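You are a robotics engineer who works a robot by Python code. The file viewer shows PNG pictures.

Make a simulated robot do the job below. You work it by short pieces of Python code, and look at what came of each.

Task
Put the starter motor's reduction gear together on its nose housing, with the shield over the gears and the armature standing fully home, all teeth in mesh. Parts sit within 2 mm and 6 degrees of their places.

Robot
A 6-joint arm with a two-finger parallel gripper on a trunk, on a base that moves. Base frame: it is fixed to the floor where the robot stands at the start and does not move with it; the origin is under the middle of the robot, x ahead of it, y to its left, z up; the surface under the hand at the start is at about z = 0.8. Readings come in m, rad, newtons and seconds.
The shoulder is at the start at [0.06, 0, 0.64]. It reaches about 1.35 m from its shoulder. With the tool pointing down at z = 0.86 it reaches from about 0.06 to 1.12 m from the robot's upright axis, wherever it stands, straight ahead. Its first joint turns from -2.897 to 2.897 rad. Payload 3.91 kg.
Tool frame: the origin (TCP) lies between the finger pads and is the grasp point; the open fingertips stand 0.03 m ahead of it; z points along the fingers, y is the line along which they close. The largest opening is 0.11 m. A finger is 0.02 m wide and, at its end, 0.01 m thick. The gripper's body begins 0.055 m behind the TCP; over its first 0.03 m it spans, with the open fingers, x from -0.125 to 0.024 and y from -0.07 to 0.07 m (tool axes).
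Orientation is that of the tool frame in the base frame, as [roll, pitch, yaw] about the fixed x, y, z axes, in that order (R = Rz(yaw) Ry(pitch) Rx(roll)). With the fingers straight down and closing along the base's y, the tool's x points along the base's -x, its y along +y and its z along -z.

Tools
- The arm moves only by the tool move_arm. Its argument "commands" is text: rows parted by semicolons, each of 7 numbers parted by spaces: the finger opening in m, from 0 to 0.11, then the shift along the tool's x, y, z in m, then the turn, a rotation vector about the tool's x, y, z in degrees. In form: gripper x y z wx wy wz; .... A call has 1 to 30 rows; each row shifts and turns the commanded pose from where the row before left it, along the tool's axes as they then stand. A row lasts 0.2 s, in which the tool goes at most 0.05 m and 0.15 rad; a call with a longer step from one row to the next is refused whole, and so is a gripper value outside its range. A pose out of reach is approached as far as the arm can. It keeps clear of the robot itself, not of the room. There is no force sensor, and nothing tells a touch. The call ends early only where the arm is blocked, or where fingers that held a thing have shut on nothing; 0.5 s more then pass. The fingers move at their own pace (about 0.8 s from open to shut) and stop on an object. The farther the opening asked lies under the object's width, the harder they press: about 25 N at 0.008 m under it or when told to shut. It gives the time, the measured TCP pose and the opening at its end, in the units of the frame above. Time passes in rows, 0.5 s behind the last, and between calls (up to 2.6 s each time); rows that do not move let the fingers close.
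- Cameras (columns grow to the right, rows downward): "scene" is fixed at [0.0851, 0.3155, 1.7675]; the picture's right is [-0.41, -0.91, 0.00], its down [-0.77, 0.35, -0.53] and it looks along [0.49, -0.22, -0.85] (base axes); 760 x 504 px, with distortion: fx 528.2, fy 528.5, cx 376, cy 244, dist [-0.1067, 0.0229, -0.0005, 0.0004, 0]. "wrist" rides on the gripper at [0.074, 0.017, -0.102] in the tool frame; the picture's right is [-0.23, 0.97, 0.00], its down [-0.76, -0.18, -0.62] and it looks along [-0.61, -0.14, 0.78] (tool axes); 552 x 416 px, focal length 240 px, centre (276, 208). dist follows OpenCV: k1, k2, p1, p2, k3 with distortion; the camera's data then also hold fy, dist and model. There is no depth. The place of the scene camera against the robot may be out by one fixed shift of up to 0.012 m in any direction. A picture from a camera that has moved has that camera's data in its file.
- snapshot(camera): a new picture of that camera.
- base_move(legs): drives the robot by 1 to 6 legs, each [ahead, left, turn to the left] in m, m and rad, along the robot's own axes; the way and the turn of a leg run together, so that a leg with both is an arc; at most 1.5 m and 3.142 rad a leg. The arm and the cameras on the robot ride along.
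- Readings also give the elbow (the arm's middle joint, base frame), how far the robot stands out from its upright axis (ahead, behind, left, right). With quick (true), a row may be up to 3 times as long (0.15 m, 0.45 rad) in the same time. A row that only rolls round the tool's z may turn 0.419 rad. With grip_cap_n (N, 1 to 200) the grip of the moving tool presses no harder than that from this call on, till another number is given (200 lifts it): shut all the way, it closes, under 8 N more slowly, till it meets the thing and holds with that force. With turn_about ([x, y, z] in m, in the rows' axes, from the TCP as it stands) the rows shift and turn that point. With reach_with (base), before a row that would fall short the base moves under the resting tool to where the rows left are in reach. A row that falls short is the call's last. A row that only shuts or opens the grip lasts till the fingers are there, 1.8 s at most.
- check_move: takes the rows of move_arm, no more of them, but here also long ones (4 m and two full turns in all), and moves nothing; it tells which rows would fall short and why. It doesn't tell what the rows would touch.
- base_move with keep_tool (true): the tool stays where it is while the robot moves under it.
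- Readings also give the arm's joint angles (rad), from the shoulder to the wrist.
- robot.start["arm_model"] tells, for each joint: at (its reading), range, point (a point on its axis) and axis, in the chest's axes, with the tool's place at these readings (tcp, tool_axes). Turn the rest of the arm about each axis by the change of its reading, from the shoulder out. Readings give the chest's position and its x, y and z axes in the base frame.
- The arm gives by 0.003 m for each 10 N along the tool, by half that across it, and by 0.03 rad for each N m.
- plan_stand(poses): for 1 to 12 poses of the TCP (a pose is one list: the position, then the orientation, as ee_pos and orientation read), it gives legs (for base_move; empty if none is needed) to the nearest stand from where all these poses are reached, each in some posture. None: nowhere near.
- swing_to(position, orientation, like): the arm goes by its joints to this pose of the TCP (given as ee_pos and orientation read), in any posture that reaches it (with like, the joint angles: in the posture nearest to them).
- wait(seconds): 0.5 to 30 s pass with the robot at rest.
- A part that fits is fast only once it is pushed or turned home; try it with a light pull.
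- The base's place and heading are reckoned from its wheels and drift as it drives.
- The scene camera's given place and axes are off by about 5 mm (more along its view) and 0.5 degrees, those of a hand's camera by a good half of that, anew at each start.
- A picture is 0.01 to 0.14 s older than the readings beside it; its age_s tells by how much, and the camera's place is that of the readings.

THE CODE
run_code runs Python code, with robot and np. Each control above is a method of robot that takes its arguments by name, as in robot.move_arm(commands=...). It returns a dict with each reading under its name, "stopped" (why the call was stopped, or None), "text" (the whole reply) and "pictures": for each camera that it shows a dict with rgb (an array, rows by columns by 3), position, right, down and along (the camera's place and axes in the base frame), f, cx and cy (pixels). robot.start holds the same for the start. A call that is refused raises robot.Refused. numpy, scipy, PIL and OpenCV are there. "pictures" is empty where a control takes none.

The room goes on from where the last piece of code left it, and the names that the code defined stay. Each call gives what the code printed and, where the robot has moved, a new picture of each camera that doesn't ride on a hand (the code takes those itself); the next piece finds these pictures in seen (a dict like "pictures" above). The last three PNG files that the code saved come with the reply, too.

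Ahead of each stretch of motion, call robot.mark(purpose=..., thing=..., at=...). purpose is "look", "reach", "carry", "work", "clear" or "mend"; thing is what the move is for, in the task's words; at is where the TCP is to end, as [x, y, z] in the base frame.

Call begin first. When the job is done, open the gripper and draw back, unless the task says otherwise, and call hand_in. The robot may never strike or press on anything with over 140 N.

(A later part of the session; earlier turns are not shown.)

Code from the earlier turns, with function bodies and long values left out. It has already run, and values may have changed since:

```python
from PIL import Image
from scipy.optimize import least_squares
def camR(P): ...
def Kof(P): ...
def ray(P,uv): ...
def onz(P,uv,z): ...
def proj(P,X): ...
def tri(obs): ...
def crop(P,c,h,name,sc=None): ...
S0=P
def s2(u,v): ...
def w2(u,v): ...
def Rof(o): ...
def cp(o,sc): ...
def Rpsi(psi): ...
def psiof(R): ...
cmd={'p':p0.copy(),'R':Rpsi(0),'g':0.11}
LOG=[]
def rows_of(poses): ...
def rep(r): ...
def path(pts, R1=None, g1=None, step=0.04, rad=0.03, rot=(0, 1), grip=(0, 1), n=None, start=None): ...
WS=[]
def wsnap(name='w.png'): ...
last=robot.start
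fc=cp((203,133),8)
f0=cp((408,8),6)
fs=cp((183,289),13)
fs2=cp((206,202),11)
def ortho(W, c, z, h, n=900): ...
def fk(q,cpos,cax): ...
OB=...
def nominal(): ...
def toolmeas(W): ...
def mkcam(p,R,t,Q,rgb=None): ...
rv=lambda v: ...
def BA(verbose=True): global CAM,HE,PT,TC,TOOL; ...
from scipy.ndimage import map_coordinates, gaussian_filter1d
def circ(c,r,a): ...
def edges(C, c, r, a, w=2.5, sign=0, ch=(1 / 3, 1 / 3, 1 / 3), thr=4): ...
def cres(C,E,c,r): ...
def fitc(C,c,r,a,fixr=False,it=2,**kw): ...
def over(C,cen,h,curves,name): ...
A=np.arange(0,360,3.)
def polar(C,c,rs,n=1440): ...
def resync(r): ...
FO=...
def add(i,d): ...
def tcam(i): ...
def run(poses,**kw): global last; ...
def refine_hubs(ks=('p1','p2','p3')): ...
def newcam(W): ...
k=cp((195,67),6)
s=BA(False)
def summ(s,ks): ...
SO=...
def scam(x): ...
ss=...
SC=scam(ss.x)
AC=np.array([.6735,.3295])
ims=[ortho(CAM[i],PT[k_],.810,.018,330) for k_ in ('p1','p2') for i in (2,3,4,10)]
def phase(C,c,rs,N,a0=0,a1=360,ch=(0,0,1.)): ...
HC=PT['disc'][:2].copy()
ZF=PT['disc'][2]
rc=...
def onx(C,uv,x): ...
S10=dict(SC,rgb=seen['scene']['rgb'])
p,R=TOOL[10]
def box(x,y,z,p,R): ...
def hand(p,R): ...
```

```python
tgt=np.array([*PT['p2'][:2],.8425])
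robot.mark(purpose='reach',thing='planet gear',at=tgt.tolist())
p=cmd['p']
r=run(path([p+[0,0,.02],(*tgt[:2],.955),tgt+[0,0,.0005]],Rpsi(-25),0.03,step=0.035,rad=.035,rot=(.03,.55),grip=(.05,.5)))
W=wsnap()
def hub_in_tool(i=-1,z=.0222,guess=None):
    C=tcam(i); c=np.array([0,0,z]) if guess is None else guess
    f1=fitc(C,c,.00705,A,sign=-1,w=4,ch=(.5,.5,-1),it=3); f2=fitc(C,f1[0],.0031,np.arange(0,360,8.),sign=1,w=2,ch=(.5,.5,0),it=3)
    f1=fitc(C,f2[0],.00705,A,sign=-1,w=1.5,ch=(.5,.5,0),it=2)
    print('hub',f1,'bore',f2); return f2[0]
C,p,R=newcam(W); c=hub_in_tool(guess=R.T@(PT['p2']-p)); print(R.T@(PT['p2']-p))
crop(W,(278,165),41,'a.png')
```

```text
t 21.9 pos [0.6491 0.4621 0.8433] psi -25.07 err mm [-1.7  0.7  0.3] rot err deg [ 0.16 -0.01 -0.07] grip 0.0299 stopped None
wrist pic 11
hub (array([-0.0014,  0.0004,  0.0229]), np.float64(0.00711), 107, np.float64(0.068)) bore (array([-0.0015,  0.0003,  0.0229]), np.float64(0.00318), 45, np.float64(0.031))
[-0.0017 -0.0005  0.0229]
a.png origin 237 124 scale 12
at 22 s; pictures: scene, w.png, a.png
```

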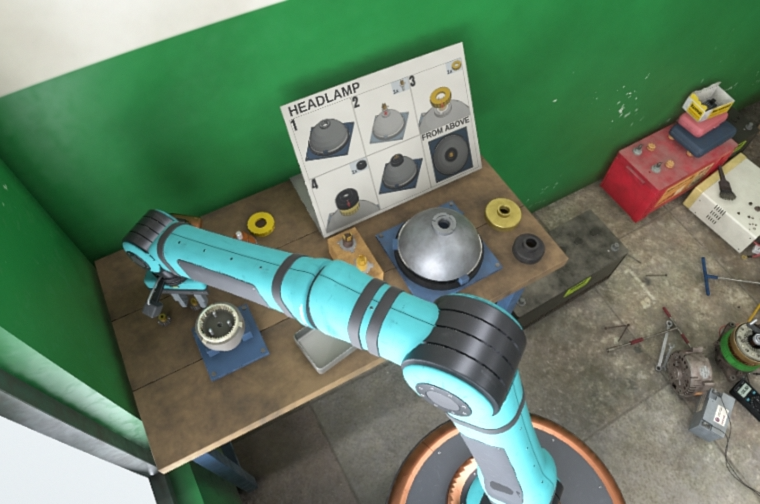

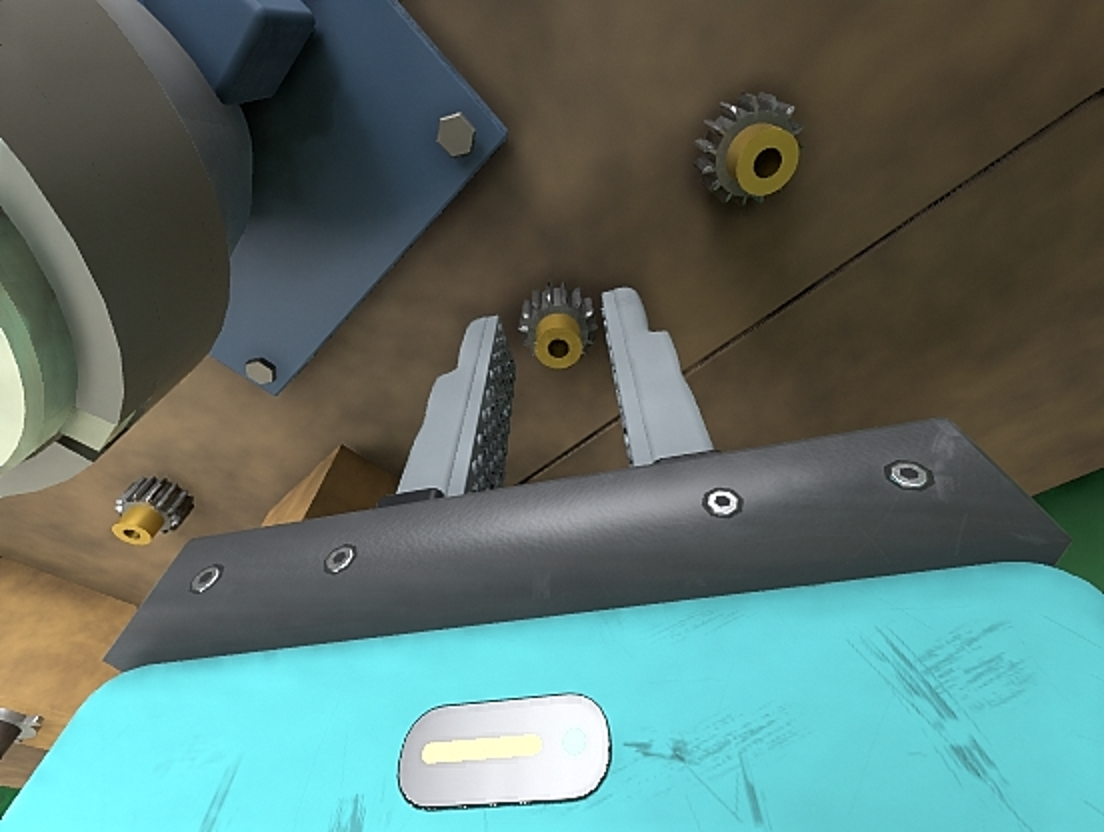

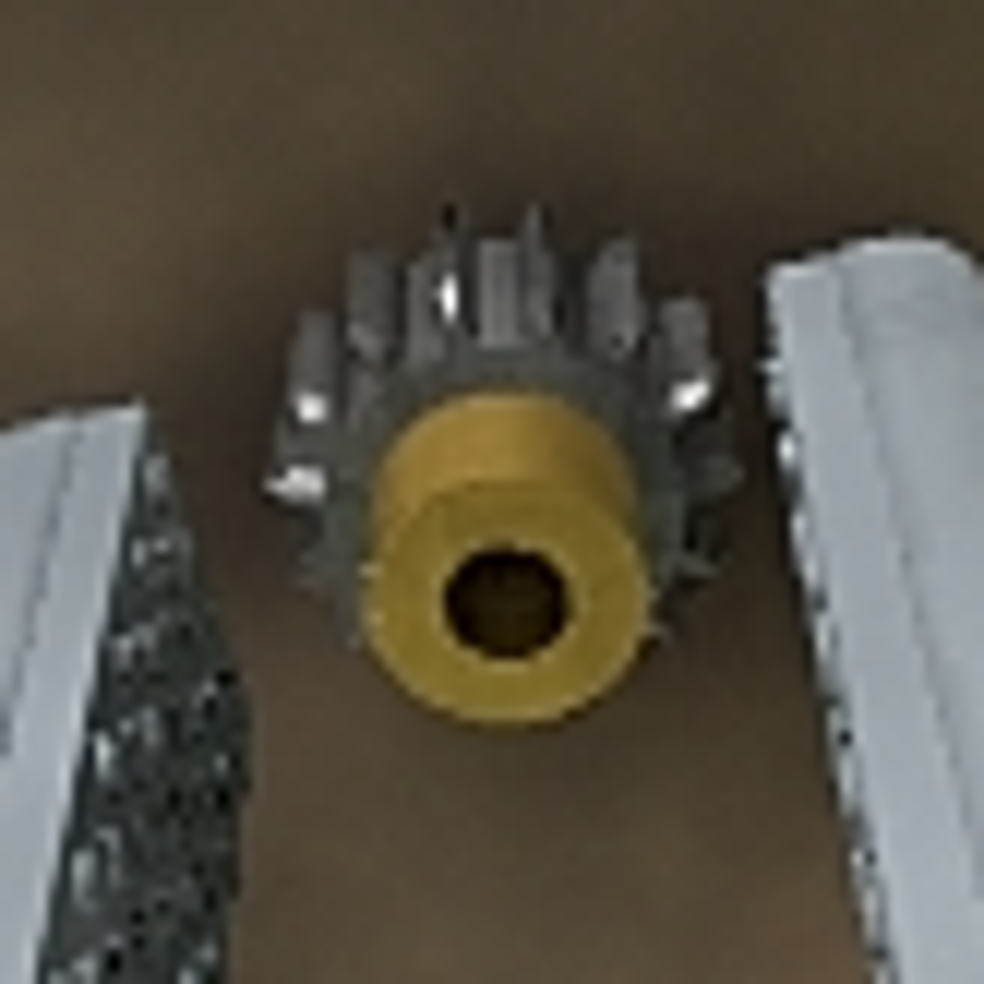

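```python
k=cp((237,124),12)
add(11,{'p2':k(507,603),'p1':w2(768,162),'scrA':w2(455,136),'scrB':w2(258,373),'p3':w2(132,533)})
FO+=[(11,1,-1,k(146,402)),(11,1,1,k(768,268))]
s=BA(False);refine_hubs(('p1','p2'));s=BA(False);summ(s,('disc','pin0','pin1','pin2','p1','p2','p3'))
print(phase(CAM[11],PT['p2']-[0,0,.0105],[.0108,.0114],15,30,270),phase(CAM[11],PT['p1']-[0,0,.0105],[.0108,.0114],15,90,330))
d=onz(CAM[11],[k(265,487),k(742,475),k(720,572),k(295,583)],.8088)-PT['p2'];print(np.degrees(np.arctan2(d[:,1],d[:,0]))%24,np.hypot(d[:,0],d[:,1]))
HC=PT['disc'][:2].copy();ZF=PT['disc'][2]
PIN=[HC+.02025*np.array([np.cos(np.radians(a)),np.sin(np.radians(a))]) for a in (5,125,245)]
p,R=TOOL[11];c=R.T@(PT['p2']-p);print(c,p)
p=cmd['p']+cmd['R']@[c[0]*.7,c[1],.0007]
r=run([(p,cmd['R'],.022),(p,cmd['R'],.004)])
if r['gripper_width']>.009:
    robot.mark(purpose='carry',thing='planet gear',at=[*PIN[0].tolist(),.930])
    r=run(path([(p[0],p[1],.975),(*(PIN[0]+[.001,0]),.975),(*(PIN[0]+[.001,0]),.952)],Rpsi(-31.5),step=0.03,rad=.04,rot=(.25,.9)))
W=wsnap(); crop(W,(270,135),83,'a.png'); c=hub_in_tool()
```

```text
116.2 182 [-2.5501 -1.2061 -0.1932 -4.2644 -0.9993 -4.0062 -0.1468  0.7999  0.0137]
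disc [0.5461 0.4198 0.884 ] 0.15
pin0 [0.566  0.4218 0.9012] 0.28
pin1 [0.5343 0.4367 0.9017] 0.52
pin2 [0.5374 0.4019 0.9017] 0.25
p1 [0.6414 0.5307 0.8208] 0.27
p2 [0.6506 0.4619 0.8212] 0.22
p3 [0.6118 0.2706 0.8215] 0.19
(np.float64(12.78), np.float64(14.1)) (np.float64(7.95), np.float64(10.7))
[16.7738  6.321   3.5078 19.9733] [0.0127 0.0126 0.0129 0.0128]
[-0.0009  0.0004  0.0218] [0.6495 0.4618 0.843 ]
t 22.6 pos [0.6499 0.4631 0.8429] psi -25.07 err mm [-1.7  1.5  0.6] rot err deg [ 0.1   0.14 -0.07] grip 0.013 stopped None
t 25.1 pos [0.5654 0.4212 0.952 ] psi -31.37 err mm [-1.9 -0.4  0. ] rot err deg [ 0.21 -0.06  0.13] grip 0.013 stopped None
wrist pic 12
a.png origin 187 52 scale 6
hub (array([-0.0003, -0.    ,  0.0222]), np.float64(0.00733), 110, np.float64(0.25)) bore (array([-0.001 , -0.    ,  0.0222]), np.float64(0.00316), 45, np.float64(0.04))
at 25 s; pictures: scene, w.png, a.png
```

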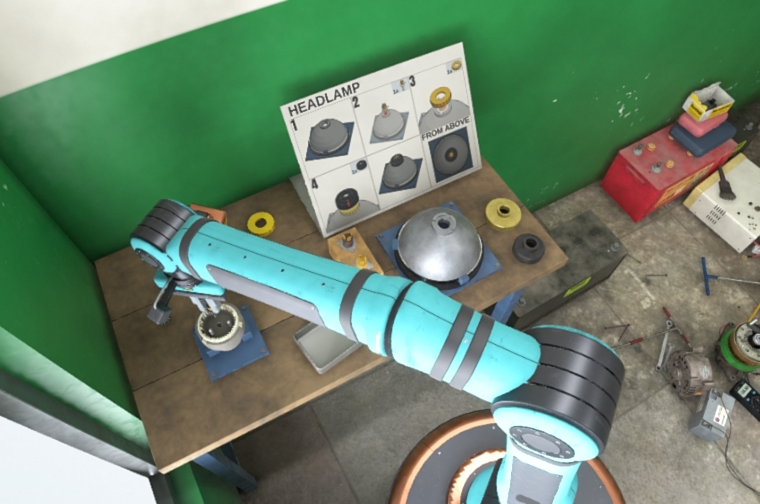

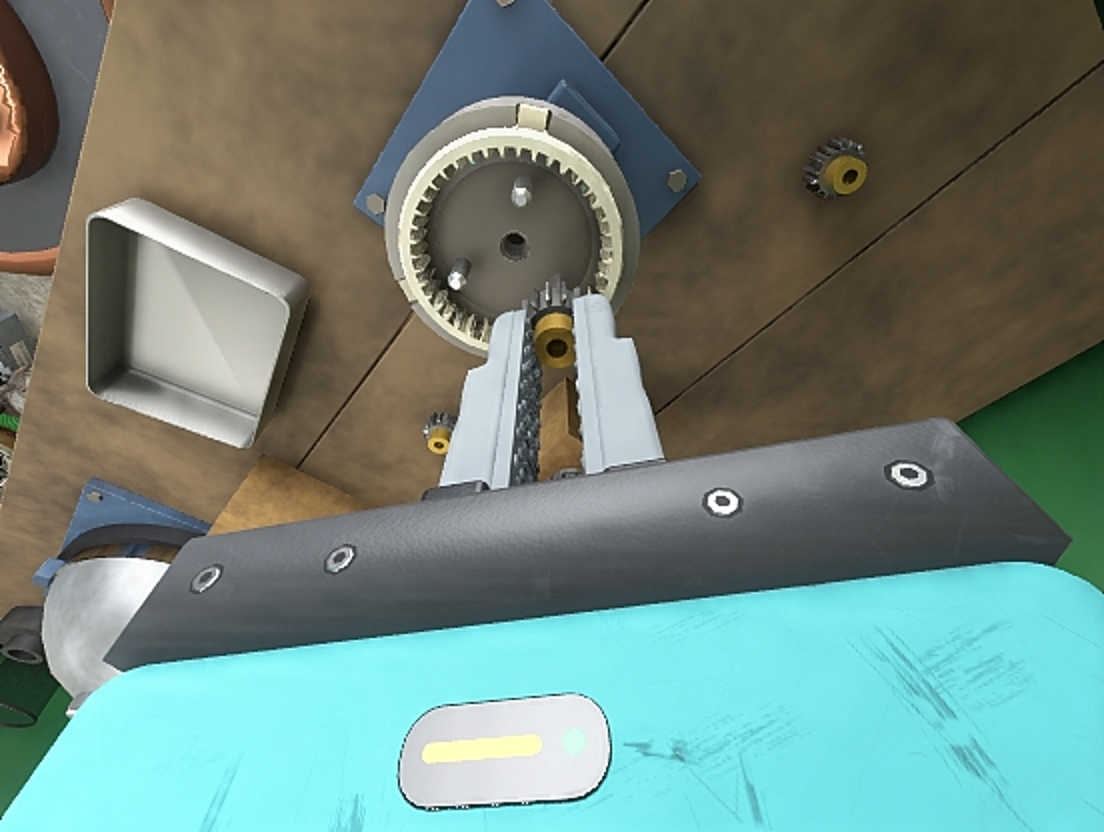

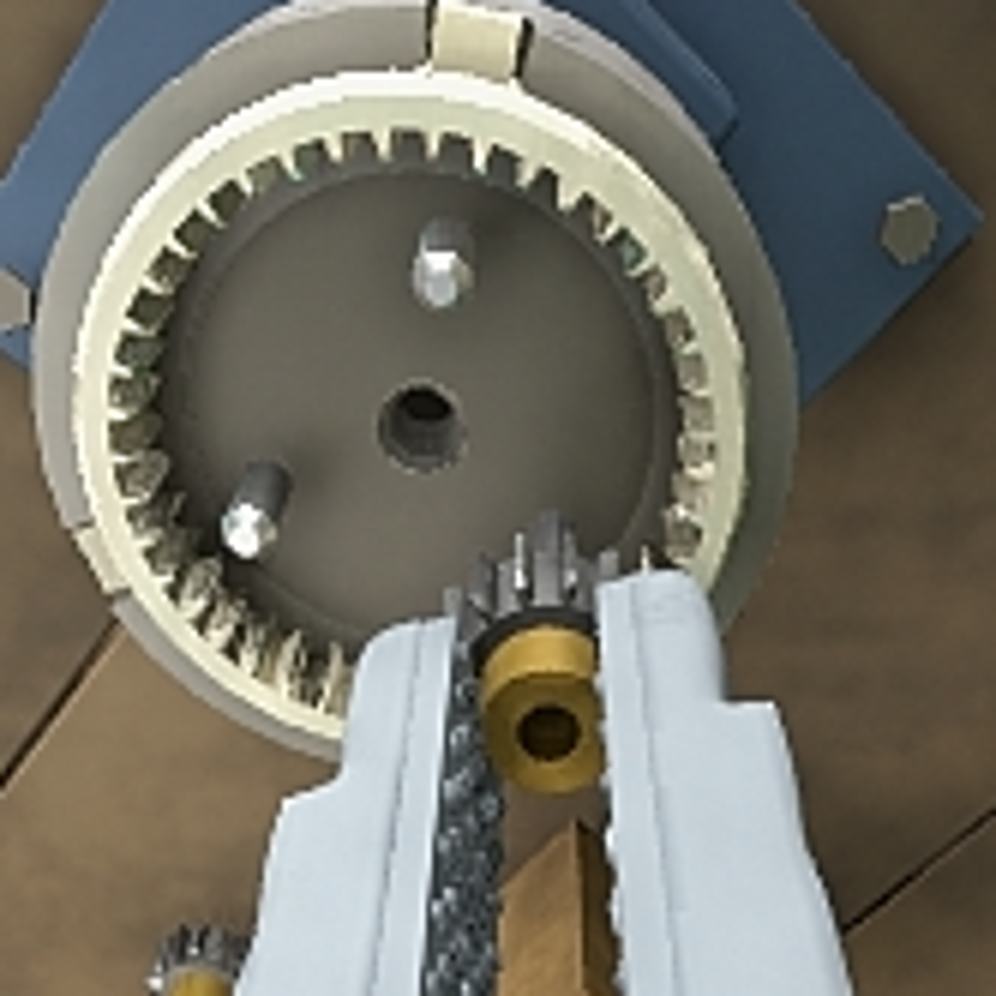

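```python
k=cp((187,52),6)
C,p,R=newcam(W)
f_=fitc(C,(*HC,ZF),.0275,np.arange(45,280,3.),sign=1,w=2,thr=2,it=3);print(f_)
add(12,{'disc':proj(C,f_[0]),'hole':k(423,427),'pin1':k(438,293),'pin2':k(243,542),'scrA':k(910,232),'p1':w2(849,176),'p3':w2(438,443)})
s=BA(False);refine_hubs(('p1',));s=BA(False);summ(s,('disc','hole','pin0','pin1','pin2','p1','p2','p3'))
HC=PT['disc'][:2].copy();ZF=PT['disc'][2]
pc=np.mean([PT['pin%d'%j] for j in range(3)],0);print(pc,[np.round(np.degrees(np.arctan2(*(PT['pin%d'%j]-pc)[1::-1])),1) for j in range(3)])
PIN=[HC+.02025*np.array([np.cos(np.radians(a)),np.sin(np.radians(a))]) for a in (5,125,245)]
zt=TOOL[11][0][2]-PT['p2'][2]-.0004;c=hub_in_tool(z=zt)
Ct=tcam(12);print('hub foot',fitc(Ct,c+[0,0,.01],.00705,np.arange(-60,45,4.),sign=-1,w=2,ch=(.5,.5,0),fixr=True))
print('before',fitc(tcam(11),TOOL[11][1].T@(PT['p2']-TOOL[11][0])+[0,0,.01],.00705,np.arange(-60,45,4.),sign=-1,w=2,ch=(.5,.5,0),fixr=True),TOOL[11][1].T@(PT['p2']-TOOL[11][0]))
p,R=TOOL[12];b=p+R@(c+[0,0,.022]);print('bottom',b,'need',(PIN[0]-b[:2])*1e3)
def teeth(c,ph,N=15,r=.01275,z=(.002,.0095)):
    return np.vstack([circ(c+[0,0,h],r,ph+np.arange(N)*360/N) for h in np.linspace(*z,6)])
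a=over(CAM[12],(278,155),25,[teeth(b,4.5)],None);b_=over(CAM[11],(278,155),25,[teeth(PT['p2']-[0,0,.022],11)],None)
Image.fromarray(np.hstack([a,b_])).resize((1500,750)).save('a.png')
```

```text
(array([0.5451, 0.4204, 0.884 ]), np.float64(0.02745), 57, np.float64(0.067))
130.2 196 [-2.701  -1.1968 -0.1795 -4.0628 -0.9947 -3.8964 -0.1529  0.7742  0.0154]
disc [0.546  0.4198 0.8839] 0.26
hole [0.5459 0.4199 0.8839] 0.34
pin0 [0.566  0.4218 0.9011] 0.29
pin1 [0.5343 0.4365 0.9016] 0.6
pin2 [0.5373 0.4017 0.9015] 0.24
p1 [0.6414 0.5307 0.8207] 0.27
p2 [0.6506 0.4619 0.8211] 0.22
p3 [0.6116 0.2706 0.8212] 0.59
[0.5459 0.42   0.9014] [np.float64(5.0), np.float64(125.0), np.float64(-115.0)]
hub (array([0.0002, 0.0001, 0.0214]), np.float64(0.00728), 110, np.float64(0.254)) bore (array([-0.0005,  0.0001,  0.0214]), np.float64(0.00315), 45, np.float64(0.06))
hub foot (array([-0.0011, -0.0001,  0.0314]), np.float64(0.00705), 27, np.float64(0.065))
before (array([-0.0015,  0.0003,  0.0318]), np.float64(0.00705), 27, np.float64(0.055)) [-0.0009  0.0004  0.0218]
bottom [0.5661 0.4209 0.9085] need [0.116  0.6452]
at 25 s; pictures: a.png
```

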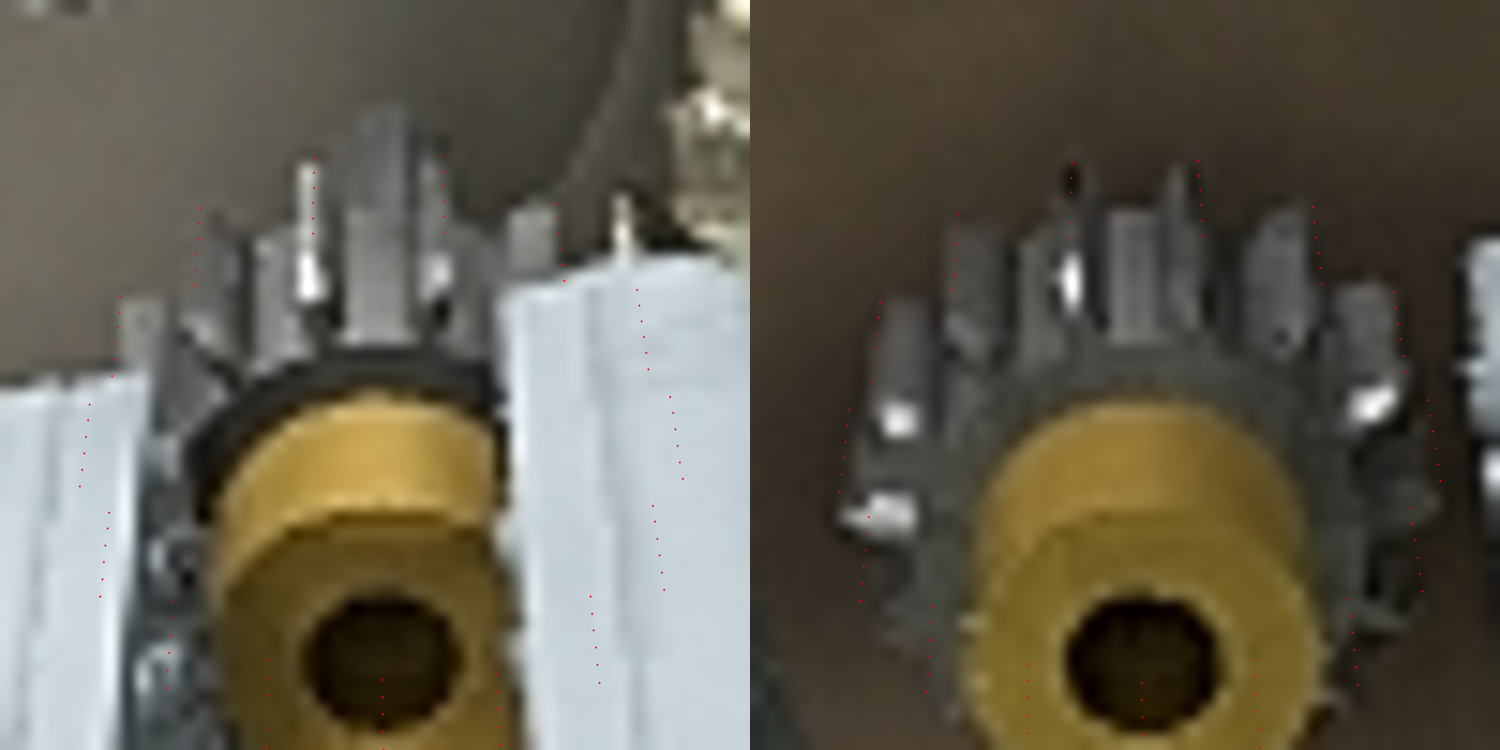

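```python
p=cmd['p']+[-.0002,.0005,0]
r=run(path([p-[0,0,.005],(p[0],p[1],.930)],Rpsi(-32.3),step=0.006,rad=.002,rot=(0,.3)))
W=wsnap(None); crop(W,(270,150),62,'a.png'); c=hub_in_tool(z=zt)
```

```text
t 26.6 pos [0.5662 0.4212 0.932 ] psi -32.23 err mm [-0.9 -0.9  2. ] rot err deg [-0.05  0.1   0.07] grip 0.013 stopped None
wrist pic 13
a.png origin 208 88 scale 8
hub (array([ 0.0002, -0.0001,  0.0214]), np.float64(0.00722), 98, np.float64(0.248)) bore (array([-0.0006,  0.0001,  0.0214]), np.float64(0.00313), 45, np.float64(0.062))
at 27 s; pictures: scene, a.png
```

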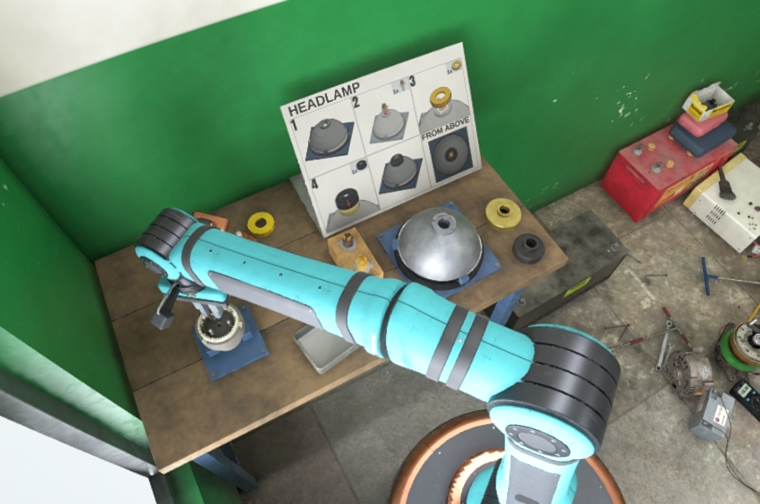

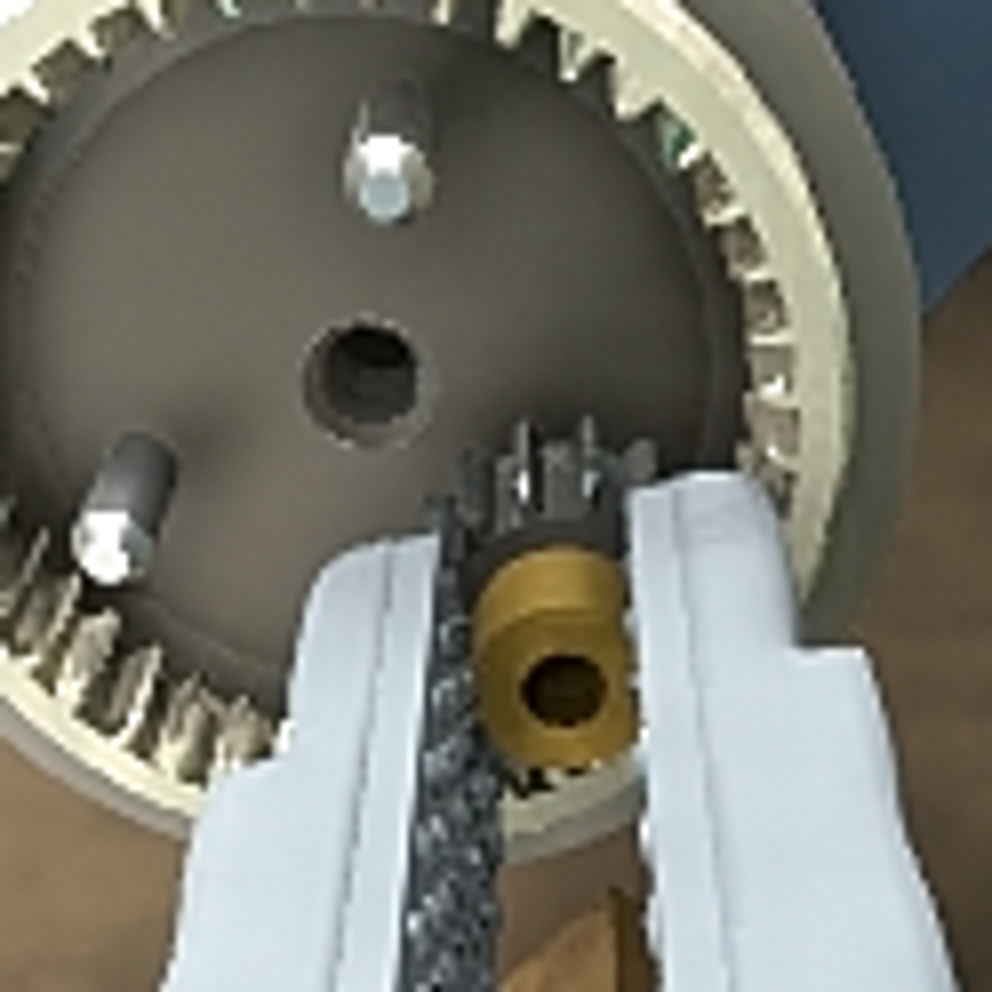

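```python
p=cmd['p'].copy();R=cmd['R']
robot.mark(purpose='clear',thing='planet gear',at=(p+[0,0,.022]).tolist())
r=run([(p+[0,0,.001],R,.014),(p+[0,0,.002],R,.022),(p+[0,0,.003],R,.022),(p+[0,0,.012],R,.022),(p+[0,0,.022],R,.03)])
W=wsnap(None); C,p,R=newcam(W)
f_=fitc(C,(*HC,ZF),.0275,np.arange(60,280,3.),sign=1,w=2,thr=2,it=3);print(f_,toolmeas(WS[13])[0])
def seated(C,j,dc):
    for z in (.022,.024):
        c=np.r_[PIN[j]+dc[:2]-HC,ZF+z]; f2=fitc(C,c,.0031,np.arange(0,360,8.),sign=1,w=2.5,ch=(.5,.5,0),it=3); f1=fitc(C,f2[0],.00705,A,sign=-1,w=1.5,ch=(.5,.5,-1))
        print('pin',j,z,(f2[0]-c)*1e3,f2[1],f1[1])
seated(C,0,f_[0])
crop(W,(270,135),71,'a.png')
```

```text
t 28.2 pos [0.5659 0.421  0.953 ] psi -32.23 err mm [-1.2 -1.1  1. ] rot err deg [-0.08  0.26  0.07] grip 0.0298 stopped None
wrist pic 14
(array([0.5458, 0.4197, 0.8839]), np.float64(0.02766), 53, np.float64(0.066)) [0.5662 0.4214 0.932 ]
pin 0 0.022 [0.0538 0.0252 0.    ] 0.00314 0.00719
pin 0 0.024 [-0.6351  0.7188  0.    ] 0.0031 0.0071
a.png origin 199 64 scale 7
at 28 s; pictures: scene, a.png
```

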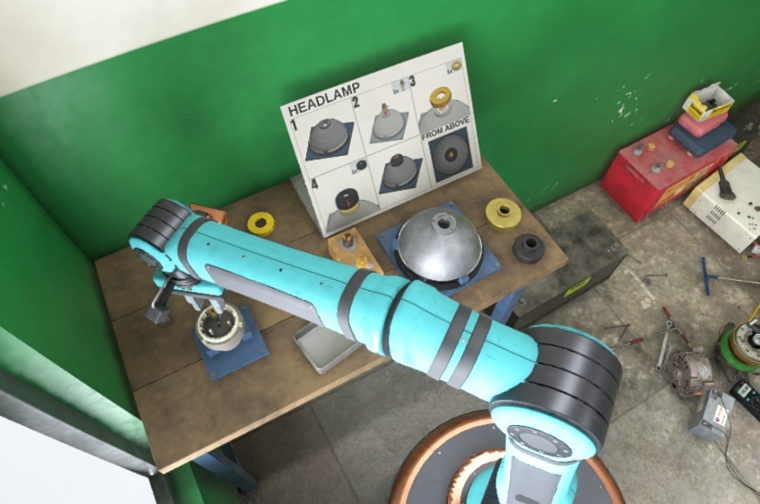

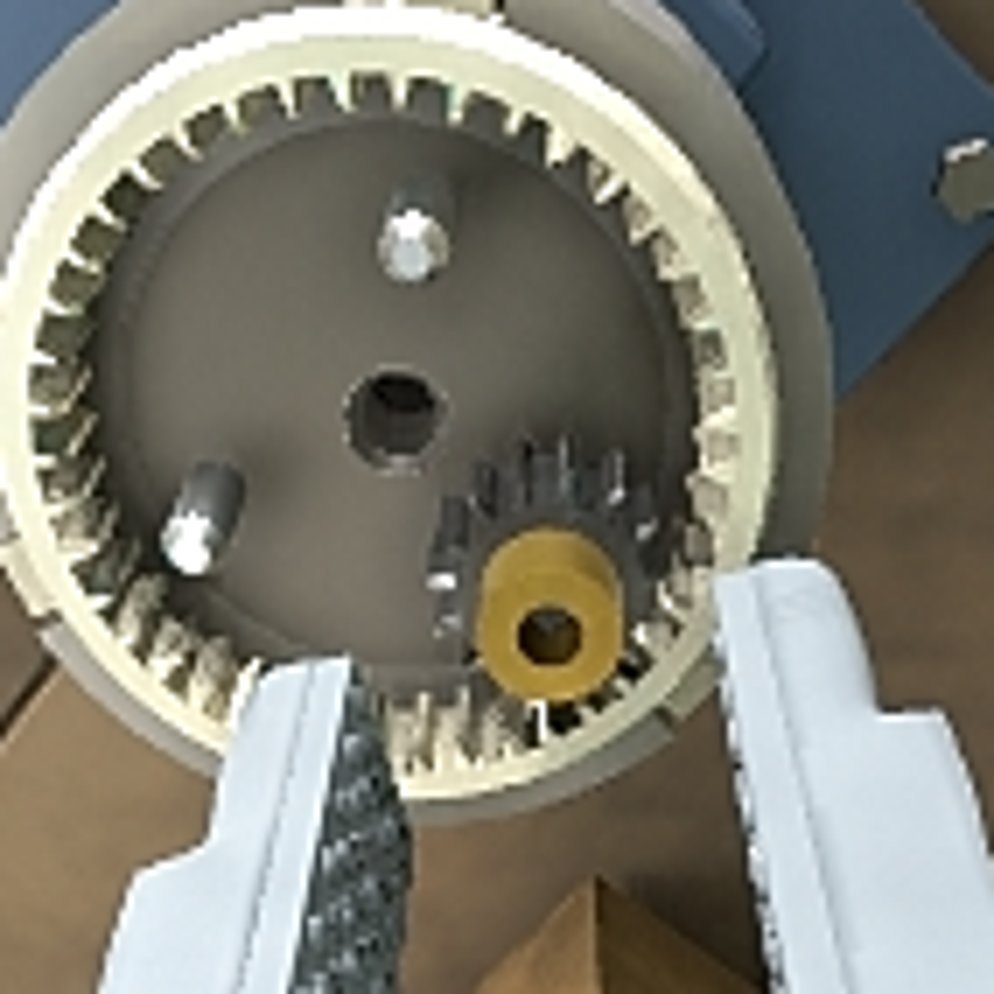

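```python
for l in LOG[-5:]:
    r=l[1];print(np.round(psiof(Rof(r['orientation']))),np.round(r['stands out'][0]-r['ee_pos'][0],3),np.round(r['stands out'][2]-r['ee_pos'][1]-.002,3))
print(onz(SC,[(96,262),(162,471)],.799))
ext=last['stands out'][2]-last['ee_pos'][1]
tgt=np.array([*PT['p1'][:2],.8425])
assert tgt[1]+ext<.616
robot.mark(purpose='reach',thing='planet gear',at=tgt.tolist())
r=run(path([(tgt[0]+.001,tgt[1]-.0005,.955),tgt+[.001,-.0005,.0003]],Rpsi(-26),0.03,step=0.035,rad=.05,rot=(0,.5)))
W=wsnap()
C,p,R=newcam(W); c=hub_in_tool(guess=R.T@(PT['p1']-p)); print(R.T@(PT['p1']-p),last['stands out'])
b=p+R@(c+[0,0,.022]); over(C,(278,155),25,[teeth(b,10)],'a.png');
```

```text
-25.0 0.137 0.069
-25.0 0.137 0.069
-31.0 0.136 0.076
-32.0 0.135 0.078
-32.0 0.136 0.078
[[0.8404 0.6462 0.799 ]
 [0.3557 0.6003 0.799 ]]
t 30.5 pos [0.6416 0.5299 0.8441] psi -26.22 err mm [-0.8 -0.3  1.3] rot err deg [-0.01  0.32 -0.22] grip 0.0298 stopped None
wrist pic 15
hub (array([-0.0012,  0.0007,  0.0236]), np.float64(0.00708), 112, np.float64(0.076)) bore (array([-0.0011,  0.0007,  0.0236]), np.float64(0.00316), 45, np.float64(0.062))
[-0.0003  0.0004  0.0236] [0.778, 0.305, 0.603, 0.305]
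a.png origin 253 130 scale 20
at 30 s; pictures: scene, w.png, a.png
```

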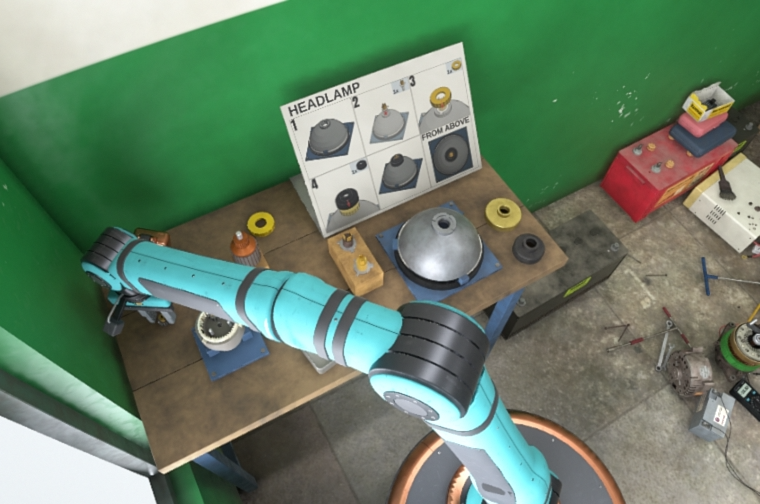

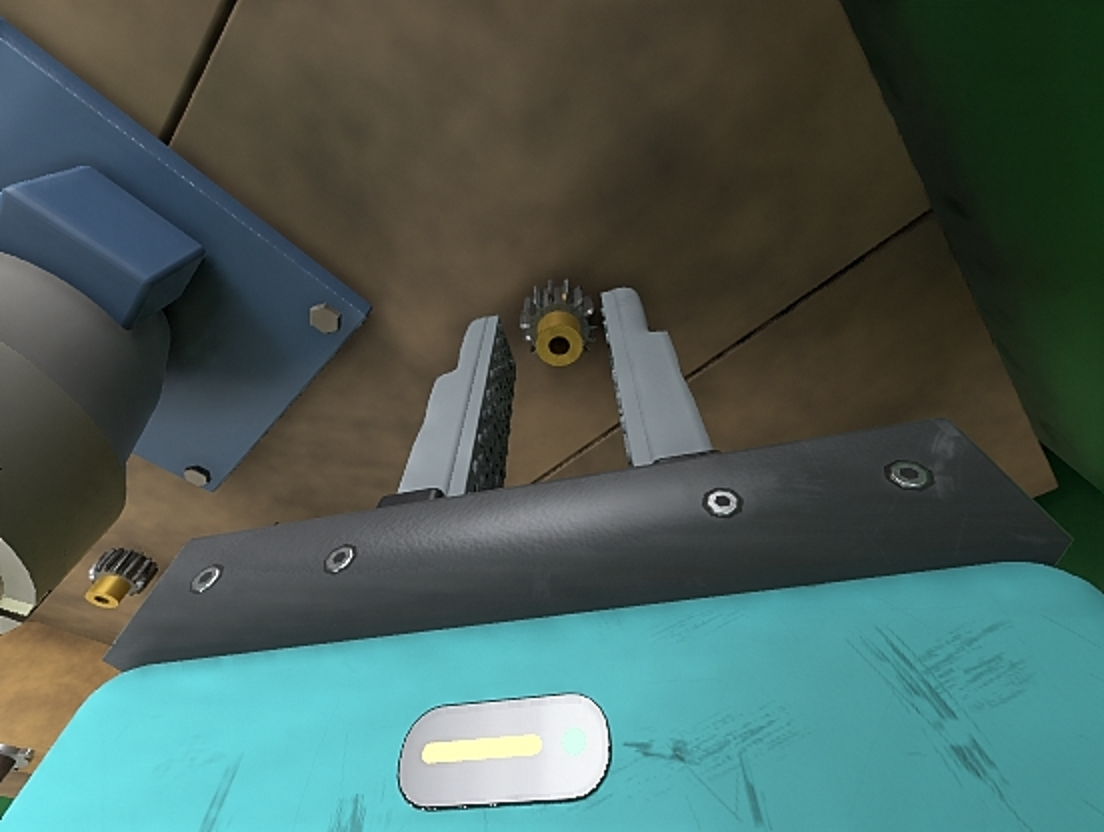

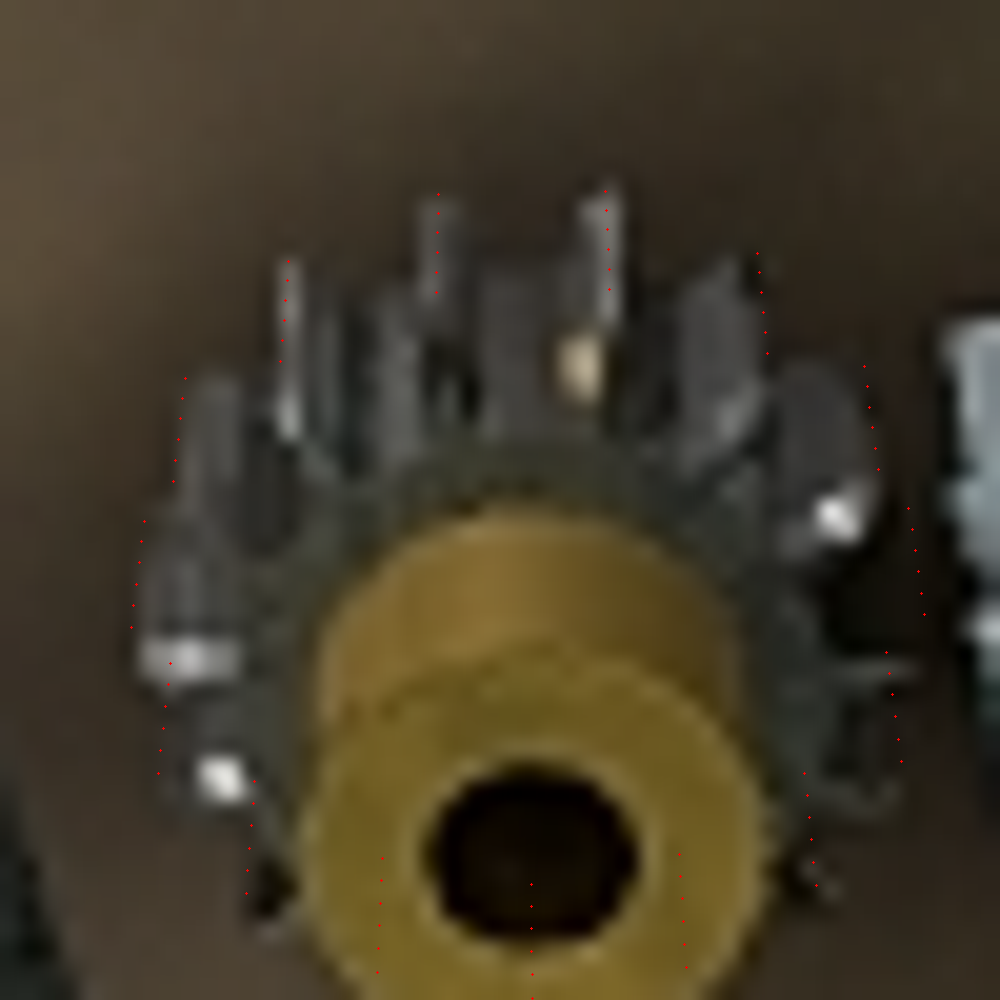

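```python
add(15,{'p1':proj(tcam(15),c),'scrA':w2(323,320),'scrB':w2(194,478),'p3':w2(103,600)})
c15=c.copy()
p=cmd['p']+cmd['R']@[c[0]*.7,c[1]*.7,.001]
r=run([(p,cmd['R'],.022),(p,cmd['R'],.004)])
if r['gripper_width']>.009:
    robot.mark(purpose='carry',thing='planet gear',at=[*PIN[1].tolist(),.932])
    q=PIN[1]+[.001,.0008]
    r=run(path([(p[0],p[1],.975),(*q,.975),(*q,.952)],Rpsi(-55),step=0.033,rad=.045,rot=(.4,.92)))
W=wsnap(); crop(W,(278,175),71,'a.png'); c=hub_in_tool(z=.0225)
```

```text
t 31.1 pos [0.6409 0.5313 0.8439] psi -26.22 err mm [-2.3  1.   2.1] rot err deg [ 0.29  0.12 -0.22] grip 0.0129 stopped None
t 33.6 pos [0.5345 0.4363 0.9532] psi -55.04 err mm [-0.9 -0.9  1.2] rot err deg [ 0.11  0.04 -0.04] grip 0.0129 stopped None
wrist pic 16
a.png origin 207 104 scale 7
hub (array([0.    , 0.    , 0.0225]), np.float64(0.00738), 93, np.float64(0.213)) bore (array([-0.0004,  0.0001,  0.0225]), np.float64(0.00317), 45, np.float64(0.062))
at 34 s; pictures: scene, w.png, a.png
```

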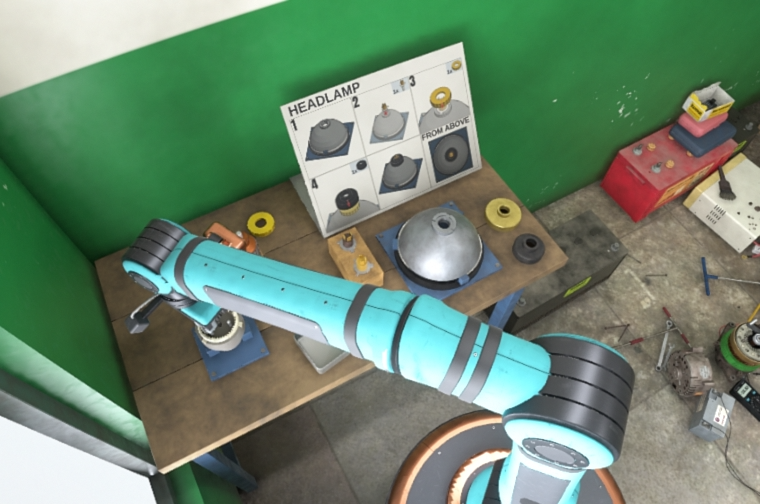

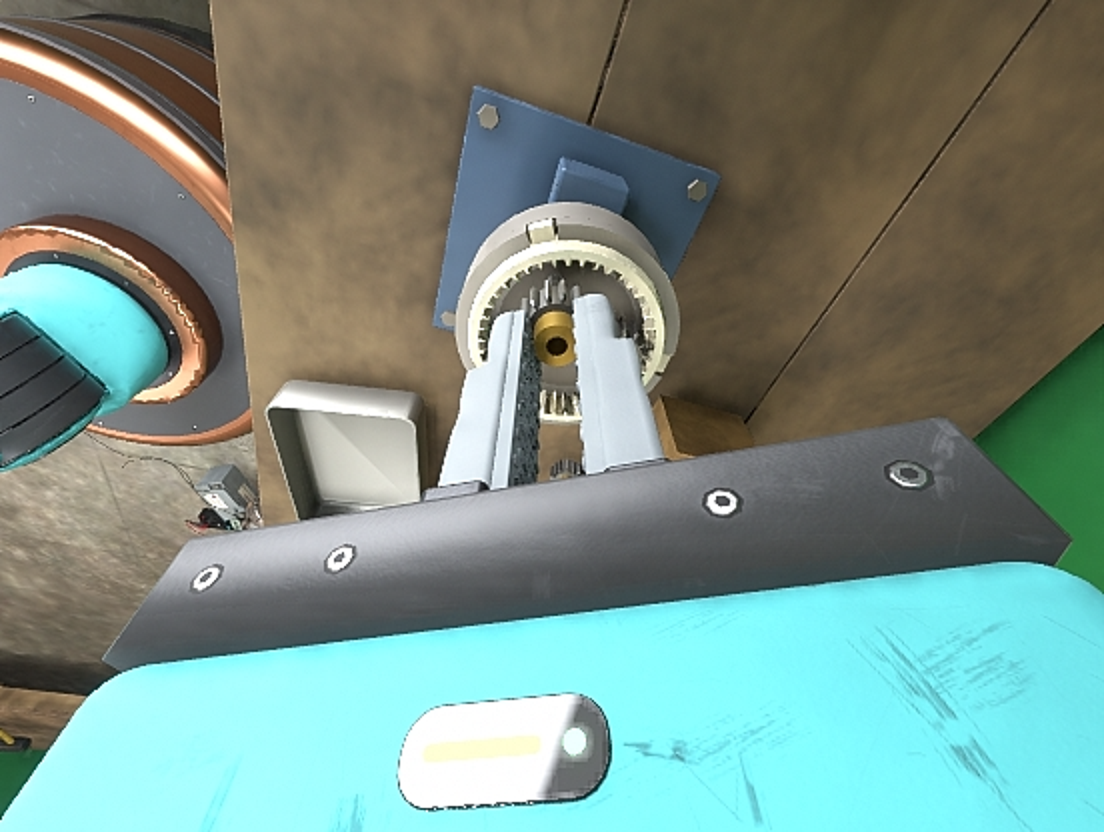

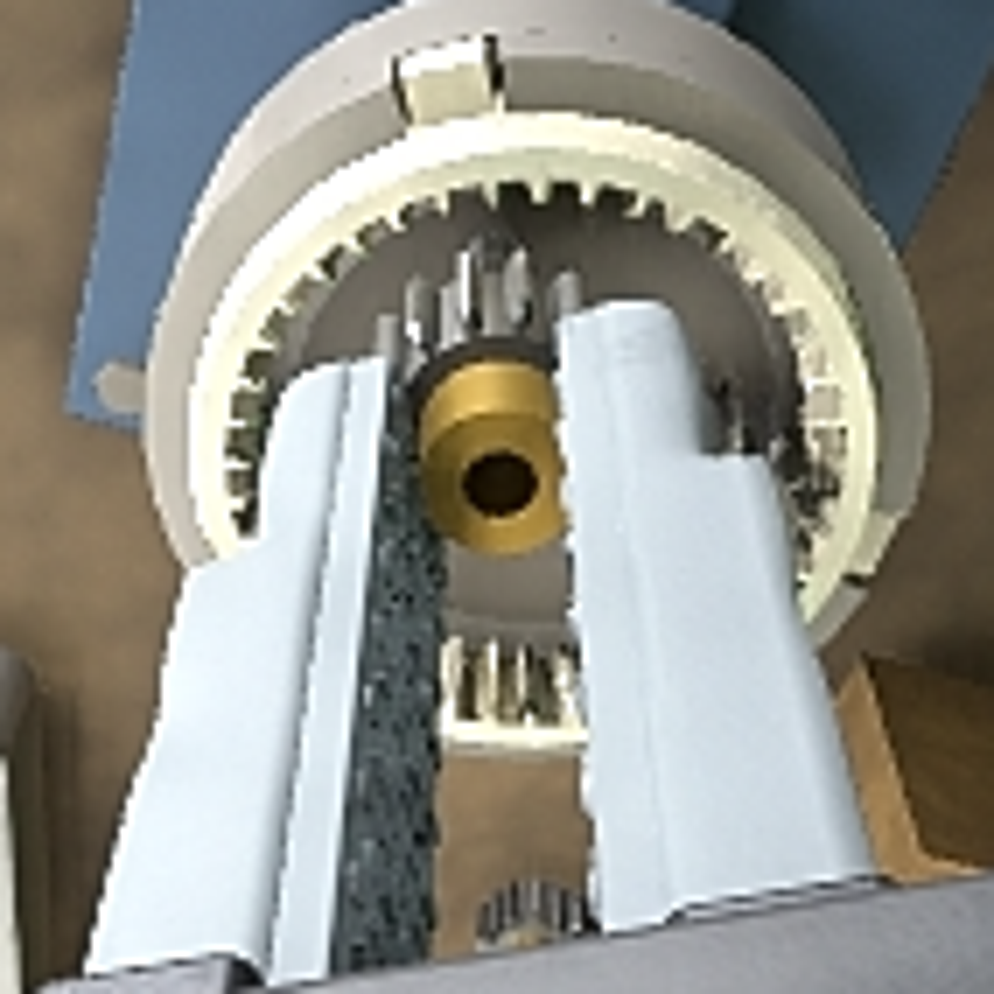

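```python
def rim(C,psi):
    a=np.arange(psi+180-115,psi+180+100,2.); a=a[np.abs((a-5+60)%120-60)>10]
    return fitc(C,(*HC,ZF+.008),.043,a,sign=0,w=1.8,thr=3,it=3)
for i in (10,12,14,16):
    C,p,R=newcam(WS[i]); print(i,rim(C,psiof(R)),fitc(C,(*HC,ZF),.0275,np.arange(60,280 if i<16 else 180,3.),sign=1,w=2,thr=2,it=3,fixr=True))
c=hub_in_tool(z=.023)
b=p+R@(c+[0,0,.022]); dc=rim(C,psiof(R))[0][:2]-HC; print(b,'need',(PIN[1]+dc-b[:2])*1e3)
rt=circ((*(HC+dc),ZF+.014),.031,1+np.arange(42)*360/42)
over(C,(275,145),25,[teeth(b,5),rt,circ((*(PIN[1]+dc),ZF),.00275,np.arange(0,360,15.))],'a.png');
```

```text
10 (array([0.5464, 0.4197, 0.8919]), np.float64(0.04321), 88, np.float64(0.099)) (array([0.5462, 0.4198, 0.8839]), np.float64(0.0275), 63, np.float64(0.173))
12 (array([0.5451, 0.4204, 0.8919]), np.float64(0.04292), 85, np.float64(0.077)) (array([0.5452, 0.4202, 0.8839]), np.float64(0.0275), 52, np.float64(0.065))
14 (array([0.5458, 0.4197, 0.8919]), np.float64(0.04324), 85, np.float64(0.077)) (array([0.5456, 0.4197, 0.8839]), np.float64(0.0275), 57, np.float64(0.082))
16 (array([0.546 , 0.4194, 0.8919]), np.float64(0.04303), 95, np.float64(0.076)) (array([0.5463, 0.4205, 0.8839]), np.float64(0.0275), 33, np.float64(0.308))
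hub (array([-0.0004, -0.0002,  0.023 ]), np.float64(0.0073), 84, np.float64(0.25)) bore (array([-0.0007,  0.    ,  0.023 ]), np.float64(0.00319), 45, np.float64(0.062))
[0.5349 0.4355 0.9079] need [-0.5195  0.4738]
a.png origin 250 120 scale 20
at 34 s; pictures: a.png
```

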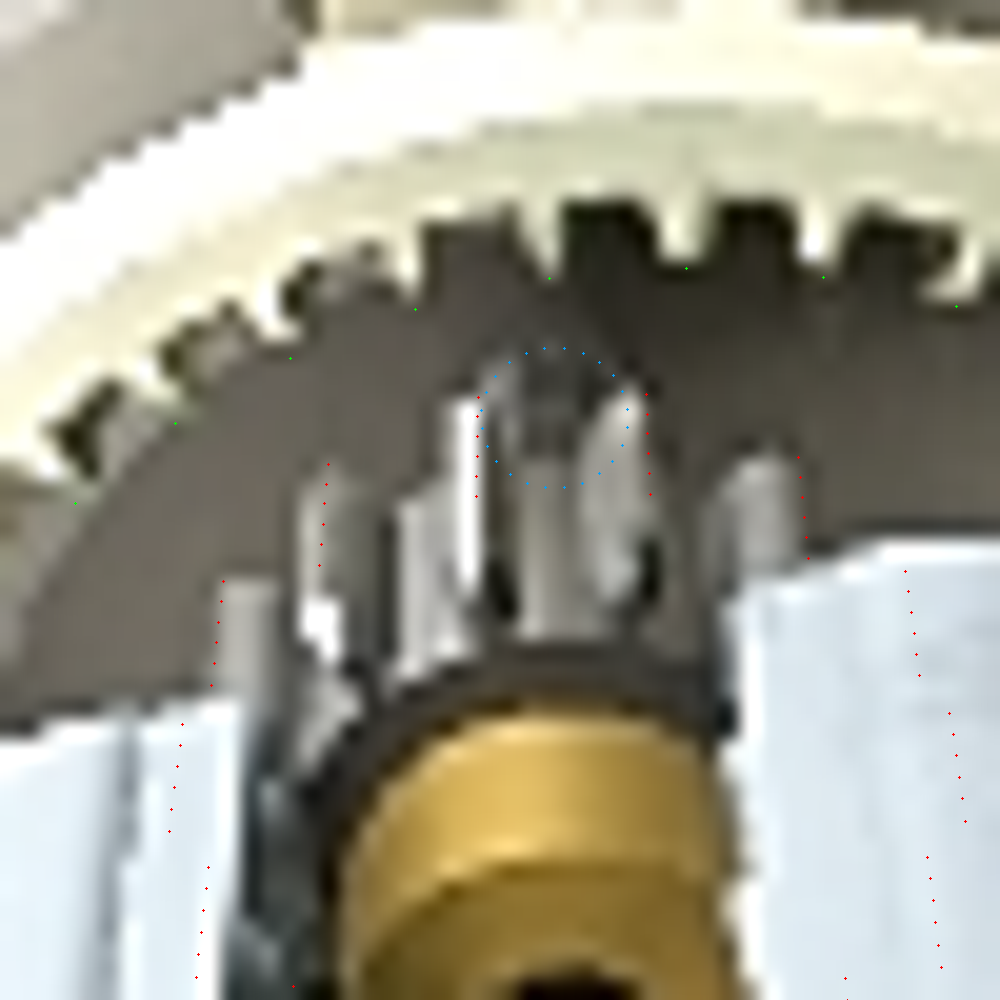

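```python
p=cmd['p']+[-.0006,.0005,0]
r=run(path([p-[0,0,.005],(p[0],p[1],.9305)],step=0.006,rad=.002))
W=wsnap(None); crop(W,(278,165),62,'b.png'); c=hub_in_tool(z=.023)
if r['ee_pos'][2]<.9335 and abs(c[0]+.0007)<.0007:
    p=cmd['p'].copy();R=cmd['R']
    robot.mark(purpose='clear',thing='planet gear',at=(p+[0,0,.024]).tolist())
    r=run([(p+[0,0,.001],R,.014),(p+[0,0,.002],R,.022),(p+[0,0,.003],R,.022),(p+[0,0,.012],R,.022),(p+[0,0,.024],R,.03)])
    W=wsnap(None); C,p,R=newcam(W); seated(C,1,rim(C,psiof(R))[0]); crop(W,(278,165),71,'a.png')
print('bulb',tri([(SC,s2(1210,335)),(CAM[0],w2(840,50))]),tri([(SC,s2(1135,228)),(CAM[0],w2(836,153))]))
```

```text
t 35.1 pos [0.5325 0.4367 0.9318] psi -55.04 err mm [-2.3 -1.   1.3] rot err deg [ 0.09 -0.12 -0.04] grip 0.0129 stopped None
wrist pic 17
b.png origin 216 103 scale 8
hub (array([-0.0003, -0.0001,  0.023 ]), np.float64(0.00747), 99, np.float64(0.192)) bore (array([-0.0007,  0.    ,  0.023 ]), np.float64(0.00317), 45, np.float64(0.063))
t 36.9 pos [0.5329 0.438  0.9543] psi -55.04 err mm [-1.9  0.3 -0.2] rot err deg [-0.17 -0.16 -0.04] grip 0.0303 stopped None
wrist pic 18
pin 1 0.022 [-0.223  0.36   0.   ] 0.00313 0.00714
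pin 1 0.024 [-0.5602  1.2018  0.    ] 0.00304 0.00704
a.png origin 207 94 scale 7
bulb (array([0.5683, 0.1248, 0.8947]), [array([0.34, 0.28]), array([0.4 , 0.58])]) (array([0.6289, 0.1322, 0.8898]), [array([0.23, 0.24]), array([0.24, 0.41])])
at 37 s; pictures: scene, b.png, a.png
```

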